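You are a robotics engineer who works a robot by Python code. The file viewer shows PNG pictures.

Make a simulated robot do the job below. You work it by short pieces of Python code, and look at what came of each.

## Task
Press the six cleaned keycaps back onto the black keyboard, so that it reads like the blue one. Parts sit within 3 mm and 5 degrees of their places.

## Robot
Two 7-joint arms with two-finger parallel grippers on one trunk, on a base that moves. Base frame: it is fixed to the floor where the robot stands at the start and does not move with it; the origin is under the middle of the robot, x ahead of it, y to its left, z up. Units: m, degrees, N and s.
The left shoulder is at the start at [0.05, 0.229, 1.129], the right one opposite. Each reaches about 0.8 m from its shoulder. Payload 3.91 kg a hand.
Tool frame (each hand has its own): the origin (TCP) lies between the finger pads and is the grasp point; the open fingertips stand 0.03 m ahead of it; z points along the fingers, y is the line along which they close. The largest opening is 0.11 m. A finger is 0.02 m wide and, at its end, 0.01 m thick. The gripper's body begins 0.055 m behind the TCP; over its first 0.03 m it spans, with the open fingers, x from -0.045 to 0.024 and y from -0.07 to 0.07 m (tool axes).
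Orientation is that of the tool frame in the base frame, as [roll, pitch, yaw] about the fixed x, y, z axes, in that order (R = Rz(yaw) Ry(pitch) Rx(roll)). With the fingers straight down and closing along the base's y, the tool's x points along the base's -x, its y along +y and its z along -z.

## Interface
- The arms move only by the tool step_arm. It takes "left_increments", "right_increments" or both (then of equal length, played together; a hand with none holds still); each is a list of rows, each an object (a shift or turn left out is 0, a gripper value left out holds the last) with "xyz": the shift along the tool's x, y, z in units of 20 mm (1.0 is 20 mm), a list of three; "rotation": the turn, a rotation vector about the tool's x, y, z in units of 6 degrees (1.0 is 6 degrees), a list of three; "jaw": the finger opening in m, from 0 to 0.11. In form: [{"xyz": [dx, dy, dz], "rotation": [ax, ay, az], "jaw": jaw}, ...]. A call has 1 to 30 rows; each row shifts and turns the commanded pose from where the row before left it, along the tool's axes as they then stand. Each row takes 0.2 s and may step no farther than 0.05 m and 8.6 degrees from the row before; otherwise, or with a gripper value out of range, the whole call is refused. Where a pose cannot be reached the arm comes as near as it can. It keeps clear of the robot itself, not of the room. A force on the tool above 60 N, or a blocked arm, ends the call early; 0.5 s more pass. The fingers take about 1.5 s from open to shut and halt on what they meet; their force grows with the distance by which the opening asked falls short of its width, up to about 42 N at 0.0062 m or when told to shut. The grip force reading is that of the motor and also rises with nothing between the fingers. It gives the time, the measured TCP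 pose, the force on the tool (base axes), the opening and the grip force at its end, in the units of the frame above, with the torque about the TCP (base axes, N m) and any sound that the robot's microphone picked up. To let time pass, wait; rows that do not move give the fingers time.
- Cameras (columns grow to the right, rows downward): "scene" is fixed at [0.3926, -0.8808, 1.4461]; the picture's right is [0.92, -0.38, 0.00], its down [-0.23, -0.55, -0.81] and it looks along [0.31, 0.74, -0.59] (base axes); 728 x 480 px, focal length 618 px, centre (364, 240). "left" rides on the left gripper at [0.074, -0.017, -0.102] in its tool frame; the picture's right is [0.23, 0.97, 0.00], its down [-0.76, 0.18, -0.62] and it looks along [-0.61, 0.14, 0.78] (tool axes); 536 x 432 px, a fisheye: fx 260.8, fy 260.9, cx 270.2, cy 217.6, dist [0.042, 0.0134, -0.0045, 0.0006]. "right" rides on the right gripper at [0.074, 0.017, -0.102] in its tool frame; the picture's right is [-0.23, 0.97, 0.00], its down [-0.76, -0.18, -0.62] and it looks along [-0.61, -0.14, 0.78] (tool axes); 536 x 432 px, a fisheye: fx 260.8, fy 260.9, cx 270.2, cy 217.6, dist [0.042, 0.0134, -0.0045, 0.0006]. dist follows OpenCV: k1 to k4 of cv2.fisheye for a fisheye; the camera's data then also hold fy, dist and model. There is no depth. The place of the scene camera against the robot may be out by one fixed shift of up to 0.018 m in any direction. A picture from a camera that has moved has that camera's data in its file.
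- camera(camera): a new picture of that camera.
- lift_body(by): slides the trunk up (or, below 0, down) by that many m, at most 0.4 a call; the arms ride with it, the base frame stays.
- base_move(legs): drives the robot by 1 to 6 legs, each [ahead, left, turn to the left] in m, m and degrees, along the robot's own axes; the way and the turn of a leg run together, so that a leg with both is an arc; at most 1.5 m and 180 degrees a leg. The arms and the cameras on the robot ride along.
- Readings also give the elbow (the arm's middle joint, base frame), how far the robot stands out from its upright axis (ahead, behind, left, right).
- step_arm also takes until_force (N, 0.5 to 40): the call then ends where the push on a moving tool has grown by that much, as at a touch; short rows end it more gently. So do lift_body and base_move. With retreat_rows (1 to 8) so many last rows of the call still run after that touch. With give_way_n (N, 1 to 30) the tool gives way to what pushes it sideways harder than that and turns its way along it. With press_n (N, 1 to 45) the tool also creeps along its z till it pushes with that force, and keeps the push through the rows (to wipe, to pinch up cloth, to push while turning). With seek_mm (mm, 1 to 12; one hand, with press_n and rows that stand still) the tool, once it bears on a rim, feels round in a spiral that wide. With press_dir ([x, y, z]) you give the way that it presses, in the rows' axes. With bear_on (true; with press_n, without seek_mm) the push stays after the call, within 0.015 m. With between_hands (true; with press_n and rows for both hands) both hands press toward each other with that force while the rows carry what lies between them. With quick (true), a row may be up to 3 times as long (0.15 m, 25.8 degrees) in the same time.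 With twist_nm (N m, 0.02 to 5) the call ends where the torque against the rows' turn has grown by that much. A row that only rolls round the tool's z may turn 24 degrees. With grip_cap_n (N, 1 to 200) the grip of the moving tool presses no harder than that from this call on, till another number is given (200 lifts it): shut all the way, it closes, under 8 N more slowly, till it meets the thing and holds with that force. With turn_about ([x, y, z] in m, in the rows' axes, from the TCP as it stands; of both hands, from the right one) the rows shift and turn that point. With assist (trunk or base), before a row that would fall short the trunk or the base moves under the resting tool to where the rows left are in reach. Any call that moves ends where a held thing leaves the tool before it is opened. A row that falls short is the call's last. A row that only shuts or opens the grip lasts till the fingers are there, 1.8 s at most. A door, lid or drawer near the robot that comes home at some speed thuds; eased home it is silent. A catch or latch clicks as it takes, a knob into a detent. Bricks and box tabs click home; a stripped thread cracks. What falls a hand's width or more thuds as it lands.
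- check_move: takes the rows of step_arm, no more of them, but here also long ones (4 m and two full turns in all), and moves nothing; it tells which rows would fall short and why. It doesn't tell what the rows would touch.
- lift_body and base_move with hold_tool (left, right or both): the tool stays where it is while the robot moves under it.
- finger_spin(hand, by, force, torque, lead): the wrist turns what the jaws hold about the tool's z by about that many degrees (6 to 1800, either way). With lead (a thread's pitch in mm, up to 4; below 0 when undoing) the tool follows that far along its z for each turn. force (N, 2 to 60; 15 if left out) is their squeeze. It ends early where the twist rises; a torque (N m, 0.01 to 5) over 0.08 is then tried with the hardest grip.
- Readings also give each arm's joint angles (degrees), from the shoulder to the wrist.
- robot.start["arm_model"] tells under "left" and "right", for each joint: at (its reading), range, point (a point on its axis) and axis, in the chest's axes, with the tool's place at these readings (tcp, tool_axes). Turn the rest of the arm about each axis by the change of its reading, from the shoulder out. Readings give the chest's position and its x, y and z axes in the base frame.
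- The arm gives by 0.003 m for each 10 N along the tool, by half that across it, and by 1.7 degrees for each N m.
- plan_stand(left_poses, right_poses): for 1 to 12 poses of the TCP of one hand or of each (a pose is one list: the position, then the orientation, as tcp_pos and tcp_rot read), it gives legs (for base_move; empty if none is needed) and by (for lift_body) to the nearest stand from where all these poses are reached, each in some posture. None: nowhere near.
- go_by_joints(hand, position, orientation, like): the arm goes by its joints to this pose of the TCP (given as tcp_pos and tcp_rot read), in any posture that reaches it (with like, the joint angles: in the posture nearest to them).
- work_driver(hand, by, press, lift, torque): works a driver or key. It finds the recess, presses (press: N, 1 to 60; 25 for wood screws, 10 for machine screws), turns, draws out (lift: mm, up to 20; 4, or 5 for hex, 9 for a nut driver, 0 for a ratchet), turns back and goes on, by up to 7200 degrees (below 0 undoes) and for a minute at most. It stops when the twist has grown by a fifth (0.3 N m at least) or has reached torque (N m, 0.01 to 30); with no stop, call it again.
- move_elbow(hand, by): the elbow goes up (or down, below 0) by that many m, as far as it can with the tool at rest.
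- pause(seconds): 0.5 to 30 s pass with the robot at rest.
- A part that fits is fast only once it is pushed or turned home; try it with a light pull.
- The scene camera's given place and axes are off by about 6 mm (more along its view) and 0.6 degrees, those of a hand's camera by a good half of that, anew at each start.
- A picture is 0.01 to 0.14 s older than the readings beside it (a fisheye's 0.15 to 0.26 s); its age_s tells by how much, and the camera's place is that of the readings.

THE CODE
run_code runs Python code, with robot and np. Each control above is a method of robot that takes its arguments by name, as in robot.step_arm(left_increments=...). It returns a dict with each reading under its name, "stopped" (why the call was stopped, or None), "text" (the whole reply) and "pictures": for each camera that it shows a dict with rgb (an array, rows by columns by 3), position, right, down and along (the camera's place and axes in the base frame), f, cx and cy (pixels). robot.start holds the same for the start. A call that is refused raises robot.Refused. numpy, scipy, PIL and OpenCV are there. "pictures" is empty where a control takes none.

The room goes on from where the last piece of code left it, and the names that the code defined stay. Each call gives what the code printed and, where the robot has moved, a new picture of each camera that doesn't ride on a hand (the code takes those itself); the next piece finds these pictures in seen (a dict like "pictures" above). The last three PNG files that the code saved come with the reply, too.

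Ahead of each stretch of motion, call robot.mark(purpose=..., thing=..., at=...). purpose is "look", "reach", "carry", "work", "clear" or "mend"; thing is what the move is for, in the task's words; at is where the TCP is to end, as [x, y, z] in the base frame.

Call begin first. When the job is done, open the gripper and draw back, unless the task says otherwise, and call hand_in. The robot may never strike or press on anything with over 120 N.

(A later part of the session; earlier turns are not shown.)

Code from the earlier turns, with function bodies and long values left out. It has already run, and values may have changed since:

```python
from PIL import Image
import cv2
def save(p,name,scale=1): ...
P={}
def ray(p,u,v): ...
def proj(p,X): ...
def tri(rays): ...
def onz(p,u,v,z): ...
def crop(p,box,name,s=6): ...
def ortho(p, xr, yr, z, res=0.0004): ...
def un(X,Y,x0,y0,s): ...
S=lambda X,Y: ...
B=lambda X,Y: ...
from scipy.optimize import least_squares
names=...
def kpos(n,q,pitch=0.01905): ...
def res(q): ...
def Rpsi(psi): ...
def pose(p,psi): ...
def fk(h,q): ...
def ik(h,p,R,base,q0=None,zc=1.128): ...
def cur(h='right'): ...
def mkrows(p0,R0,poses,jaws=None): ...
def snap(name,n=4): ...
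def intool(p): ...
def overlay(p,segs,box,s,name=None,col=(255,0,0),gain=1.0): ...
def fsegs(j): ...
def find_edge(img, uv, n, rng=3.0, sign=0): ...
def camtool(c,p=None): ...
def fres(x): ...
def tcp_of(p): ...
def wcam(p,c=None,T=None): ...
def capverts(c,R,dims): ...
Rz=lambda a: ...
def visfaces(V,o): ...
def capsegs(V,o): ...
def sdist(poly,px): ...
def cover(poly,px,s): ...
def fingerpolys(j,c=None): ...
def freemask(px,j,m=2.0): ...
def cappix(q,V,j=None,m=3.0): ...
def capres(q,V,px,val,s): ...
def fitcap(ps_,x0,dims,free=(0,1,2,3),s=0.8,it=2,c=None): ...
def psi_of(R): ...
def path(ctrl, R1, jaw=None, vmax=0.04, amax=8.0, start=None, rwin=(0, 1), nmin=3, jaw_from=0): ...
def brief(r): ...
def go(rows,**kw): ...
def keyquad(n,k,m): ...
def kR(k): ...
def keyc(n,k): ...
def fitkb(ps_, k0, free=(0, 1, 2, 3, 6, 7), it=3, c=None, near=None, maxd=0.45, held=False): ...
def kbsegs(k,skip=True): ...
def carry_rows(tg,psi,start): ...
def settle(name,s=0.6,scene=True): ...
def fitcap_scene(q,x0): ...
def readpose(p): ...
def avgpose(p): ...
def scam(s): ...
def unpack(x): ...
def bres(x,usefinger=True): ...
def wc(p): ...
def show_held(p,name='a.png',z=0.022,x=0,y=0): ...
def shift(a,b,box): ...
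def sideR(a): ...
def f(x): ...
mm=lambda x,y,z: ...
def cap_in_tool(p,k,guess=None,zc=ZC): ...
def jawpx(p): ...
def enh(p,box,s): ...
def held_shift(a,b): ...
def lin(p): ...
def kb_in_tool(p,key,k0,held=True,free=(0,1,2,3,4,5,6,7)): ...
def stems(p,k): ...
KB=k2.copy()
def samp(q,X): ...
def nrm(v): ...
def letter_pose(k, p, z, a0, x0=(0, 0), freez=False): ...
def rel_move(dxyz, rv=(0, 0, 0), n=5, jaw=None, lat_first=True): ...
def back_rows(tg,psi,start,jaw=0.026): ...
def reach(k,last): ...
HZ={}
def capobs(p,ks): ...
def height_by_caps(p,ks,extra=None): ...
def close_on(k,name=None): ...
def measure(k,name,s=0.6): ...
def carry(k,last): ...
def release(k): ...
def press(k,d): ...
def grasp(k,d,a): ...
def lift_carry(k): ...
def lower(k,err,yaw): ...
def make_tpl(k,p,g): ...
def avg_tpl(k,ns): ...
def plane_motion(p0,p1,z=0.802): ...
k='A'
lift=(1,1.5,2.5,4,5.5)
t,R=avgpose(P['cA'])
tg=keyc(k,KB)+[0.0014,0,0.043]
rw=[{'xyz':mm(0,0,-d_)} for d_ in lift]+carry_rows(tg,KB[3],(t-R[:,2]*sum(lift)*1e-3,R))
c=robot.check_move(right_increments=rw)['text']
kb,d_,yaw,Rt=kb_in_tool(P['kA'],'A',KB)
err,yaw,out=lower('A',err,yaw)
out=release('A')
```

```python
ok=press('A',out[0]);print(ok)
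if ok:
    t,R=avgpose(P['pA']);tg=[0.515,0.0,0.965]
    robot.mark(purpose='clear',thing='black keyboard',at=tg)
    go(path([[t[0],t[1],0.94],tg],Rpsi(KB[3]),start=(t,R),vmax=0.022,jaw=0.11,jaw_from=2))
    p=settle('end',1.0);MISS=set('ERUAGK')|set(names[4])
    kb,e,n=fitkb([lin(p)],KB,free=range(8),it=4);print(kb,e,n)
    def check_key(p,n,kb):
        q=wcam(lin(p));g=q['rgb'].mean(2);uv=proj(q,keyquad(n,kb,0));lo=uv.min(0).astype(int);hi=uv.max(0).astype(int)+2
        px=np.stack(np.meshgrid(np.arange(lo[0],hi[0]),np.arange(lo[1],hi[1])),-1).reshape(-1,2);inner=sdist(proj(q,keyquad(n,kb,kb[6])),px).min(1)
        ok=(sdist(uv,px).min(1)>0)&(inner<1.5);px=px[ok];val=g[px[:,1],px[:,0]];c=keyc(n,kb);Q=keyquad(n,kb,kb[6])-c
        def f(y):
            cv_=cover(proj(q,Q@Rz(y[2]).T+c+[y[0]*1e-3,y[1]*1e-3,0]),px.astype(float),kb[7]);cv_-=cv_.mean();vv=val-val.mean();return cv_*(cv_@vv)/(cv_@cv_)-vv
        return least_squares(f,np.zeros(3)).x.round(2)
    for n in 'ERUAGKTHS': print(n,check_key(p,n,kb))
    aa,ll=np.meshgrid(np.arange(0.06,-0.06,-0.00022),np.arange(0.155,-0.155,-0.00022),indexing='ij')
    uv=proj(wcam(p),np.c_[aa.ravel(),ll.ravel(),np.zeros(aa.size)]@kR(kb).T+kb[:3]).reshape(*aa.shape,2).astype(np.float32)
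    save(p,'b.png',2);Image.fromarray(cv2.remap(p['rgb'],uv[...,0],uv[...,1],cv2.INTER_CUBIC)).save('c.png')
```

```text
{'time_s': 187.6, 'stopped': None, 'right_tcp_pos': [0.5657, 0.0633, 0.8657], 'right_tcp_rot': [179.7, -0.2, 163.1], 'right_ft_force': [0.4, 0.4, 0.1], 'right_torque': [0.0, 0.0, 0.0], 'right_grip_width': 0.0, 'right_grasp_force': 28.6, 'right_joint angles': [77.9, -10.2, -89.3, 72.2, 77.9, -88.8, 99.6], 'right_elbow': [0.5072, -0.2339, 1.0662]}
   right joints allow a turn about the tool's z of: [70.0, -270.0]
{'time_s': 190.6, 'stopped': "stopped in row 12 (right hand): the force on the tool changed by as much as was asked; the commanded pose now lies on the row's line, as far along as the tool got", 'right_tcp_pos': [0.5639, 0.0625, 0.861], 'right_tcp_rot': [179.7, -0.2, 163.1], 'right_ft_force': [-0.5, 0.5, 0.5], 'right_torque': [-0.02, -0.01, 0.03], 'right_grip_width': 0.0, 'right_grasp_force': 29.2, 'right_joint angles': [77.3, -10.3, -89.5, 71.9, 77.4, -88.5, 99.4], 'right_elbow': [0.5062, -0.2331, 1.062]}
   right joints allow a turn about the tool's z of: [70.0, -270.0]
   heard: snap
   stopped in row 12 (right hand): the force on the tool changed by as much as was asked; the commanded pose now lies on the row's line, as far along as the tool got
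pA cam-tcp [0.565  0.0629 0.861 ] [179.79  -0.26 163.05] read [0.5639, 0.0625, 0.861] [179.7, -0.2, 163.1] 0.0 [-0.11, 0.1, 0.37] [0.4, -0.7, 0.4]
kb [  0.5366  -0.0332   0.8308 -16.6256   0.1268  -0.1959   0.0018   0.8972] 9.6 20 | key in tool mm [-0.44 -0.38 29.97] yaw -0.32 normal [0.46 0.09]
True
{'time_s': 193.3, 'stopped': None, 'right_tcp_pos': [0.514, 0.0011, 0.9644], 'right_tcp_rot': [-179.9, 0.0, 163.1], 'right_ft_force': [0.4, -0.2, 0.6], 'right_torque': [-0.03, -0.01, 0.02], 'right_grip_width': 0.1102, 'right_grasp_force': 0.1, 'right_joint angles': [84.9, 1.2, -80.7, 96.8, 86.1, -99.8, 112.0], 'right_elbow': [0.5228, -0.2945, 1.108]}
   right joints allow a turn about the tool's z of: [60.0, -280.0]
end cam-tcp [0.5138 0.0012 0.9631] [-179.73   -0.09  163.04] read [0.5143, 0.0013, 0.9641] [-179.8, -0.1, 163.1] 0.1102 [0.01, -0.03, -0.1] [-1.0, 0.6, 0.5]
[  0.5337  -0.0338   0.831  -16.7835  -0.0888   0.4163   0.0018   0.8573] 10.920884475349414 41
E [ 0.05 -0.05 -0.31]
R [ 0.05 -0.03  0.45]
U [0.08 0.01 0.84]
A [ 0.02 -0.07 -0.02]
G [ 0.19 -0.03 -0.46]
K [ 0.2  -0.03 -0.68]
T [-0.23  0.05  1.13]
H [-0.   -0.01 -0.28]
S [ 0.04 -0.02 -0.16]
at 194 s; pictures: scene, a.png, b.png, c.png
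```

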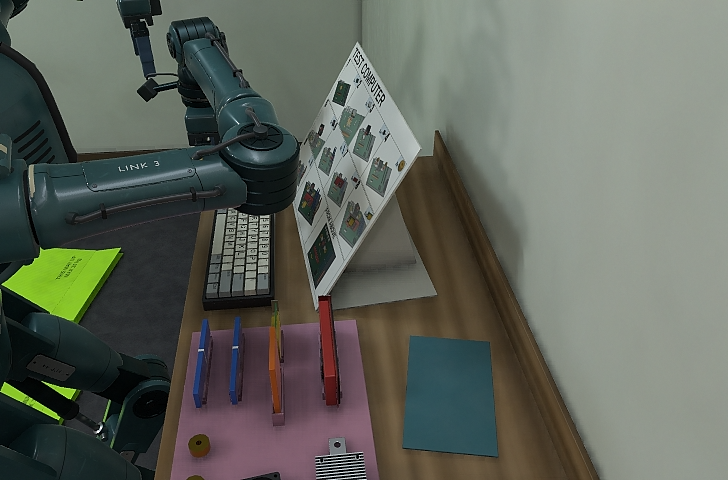

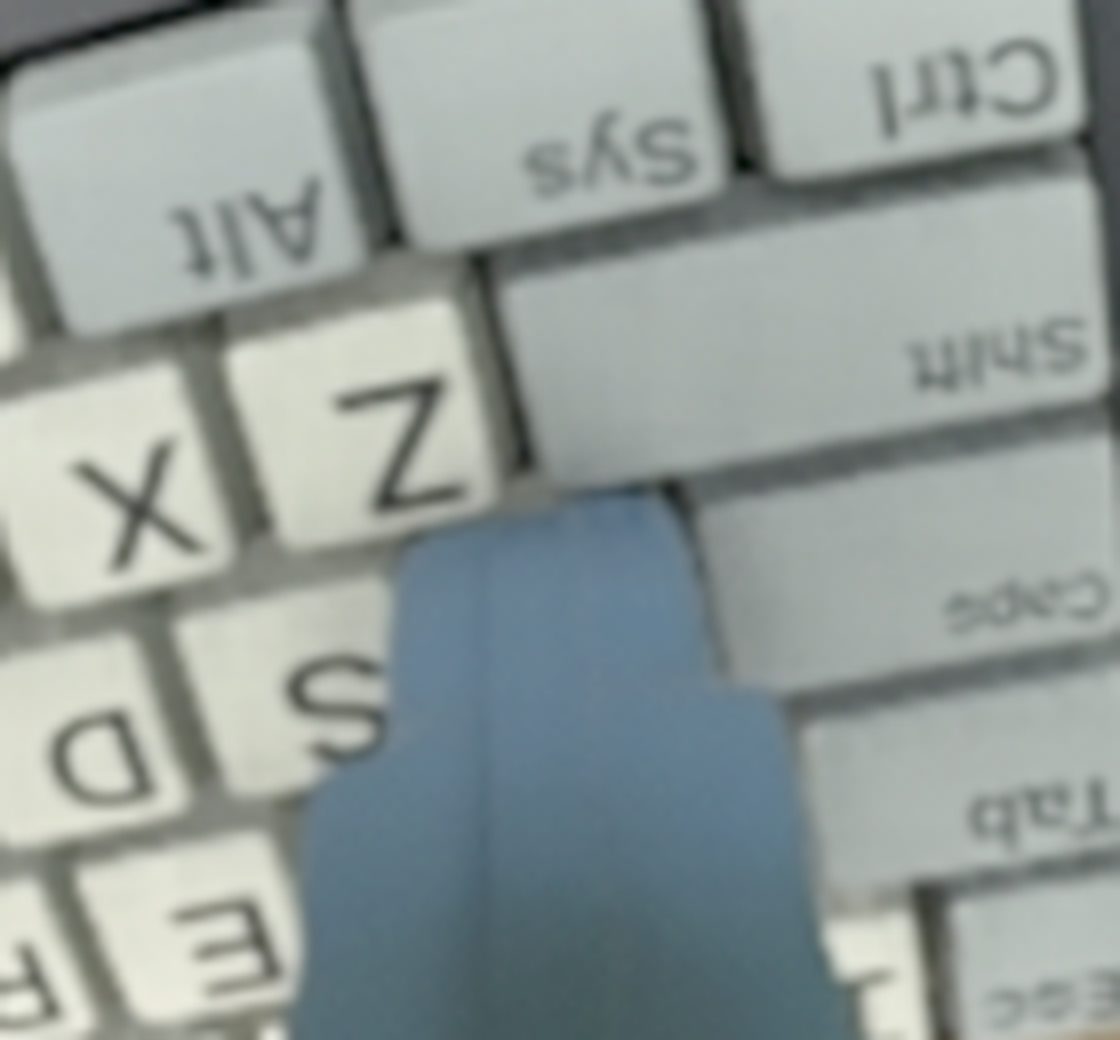

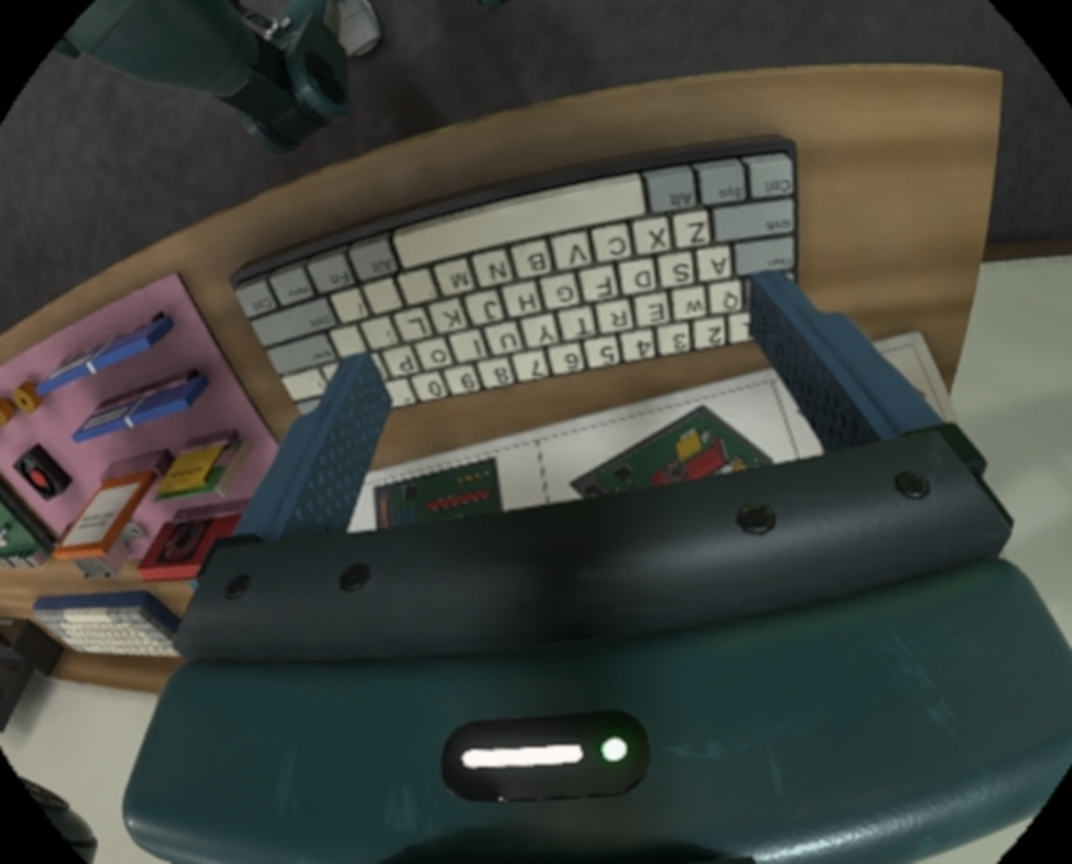

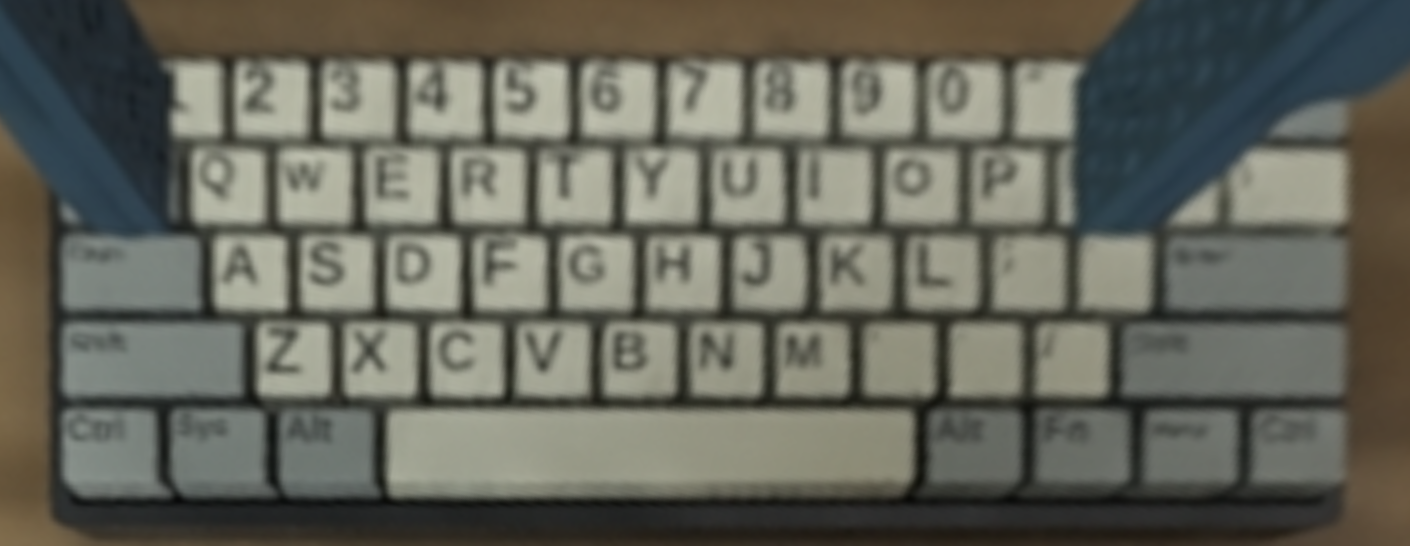

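Request:
hand_in()

```text
Handed in.
```

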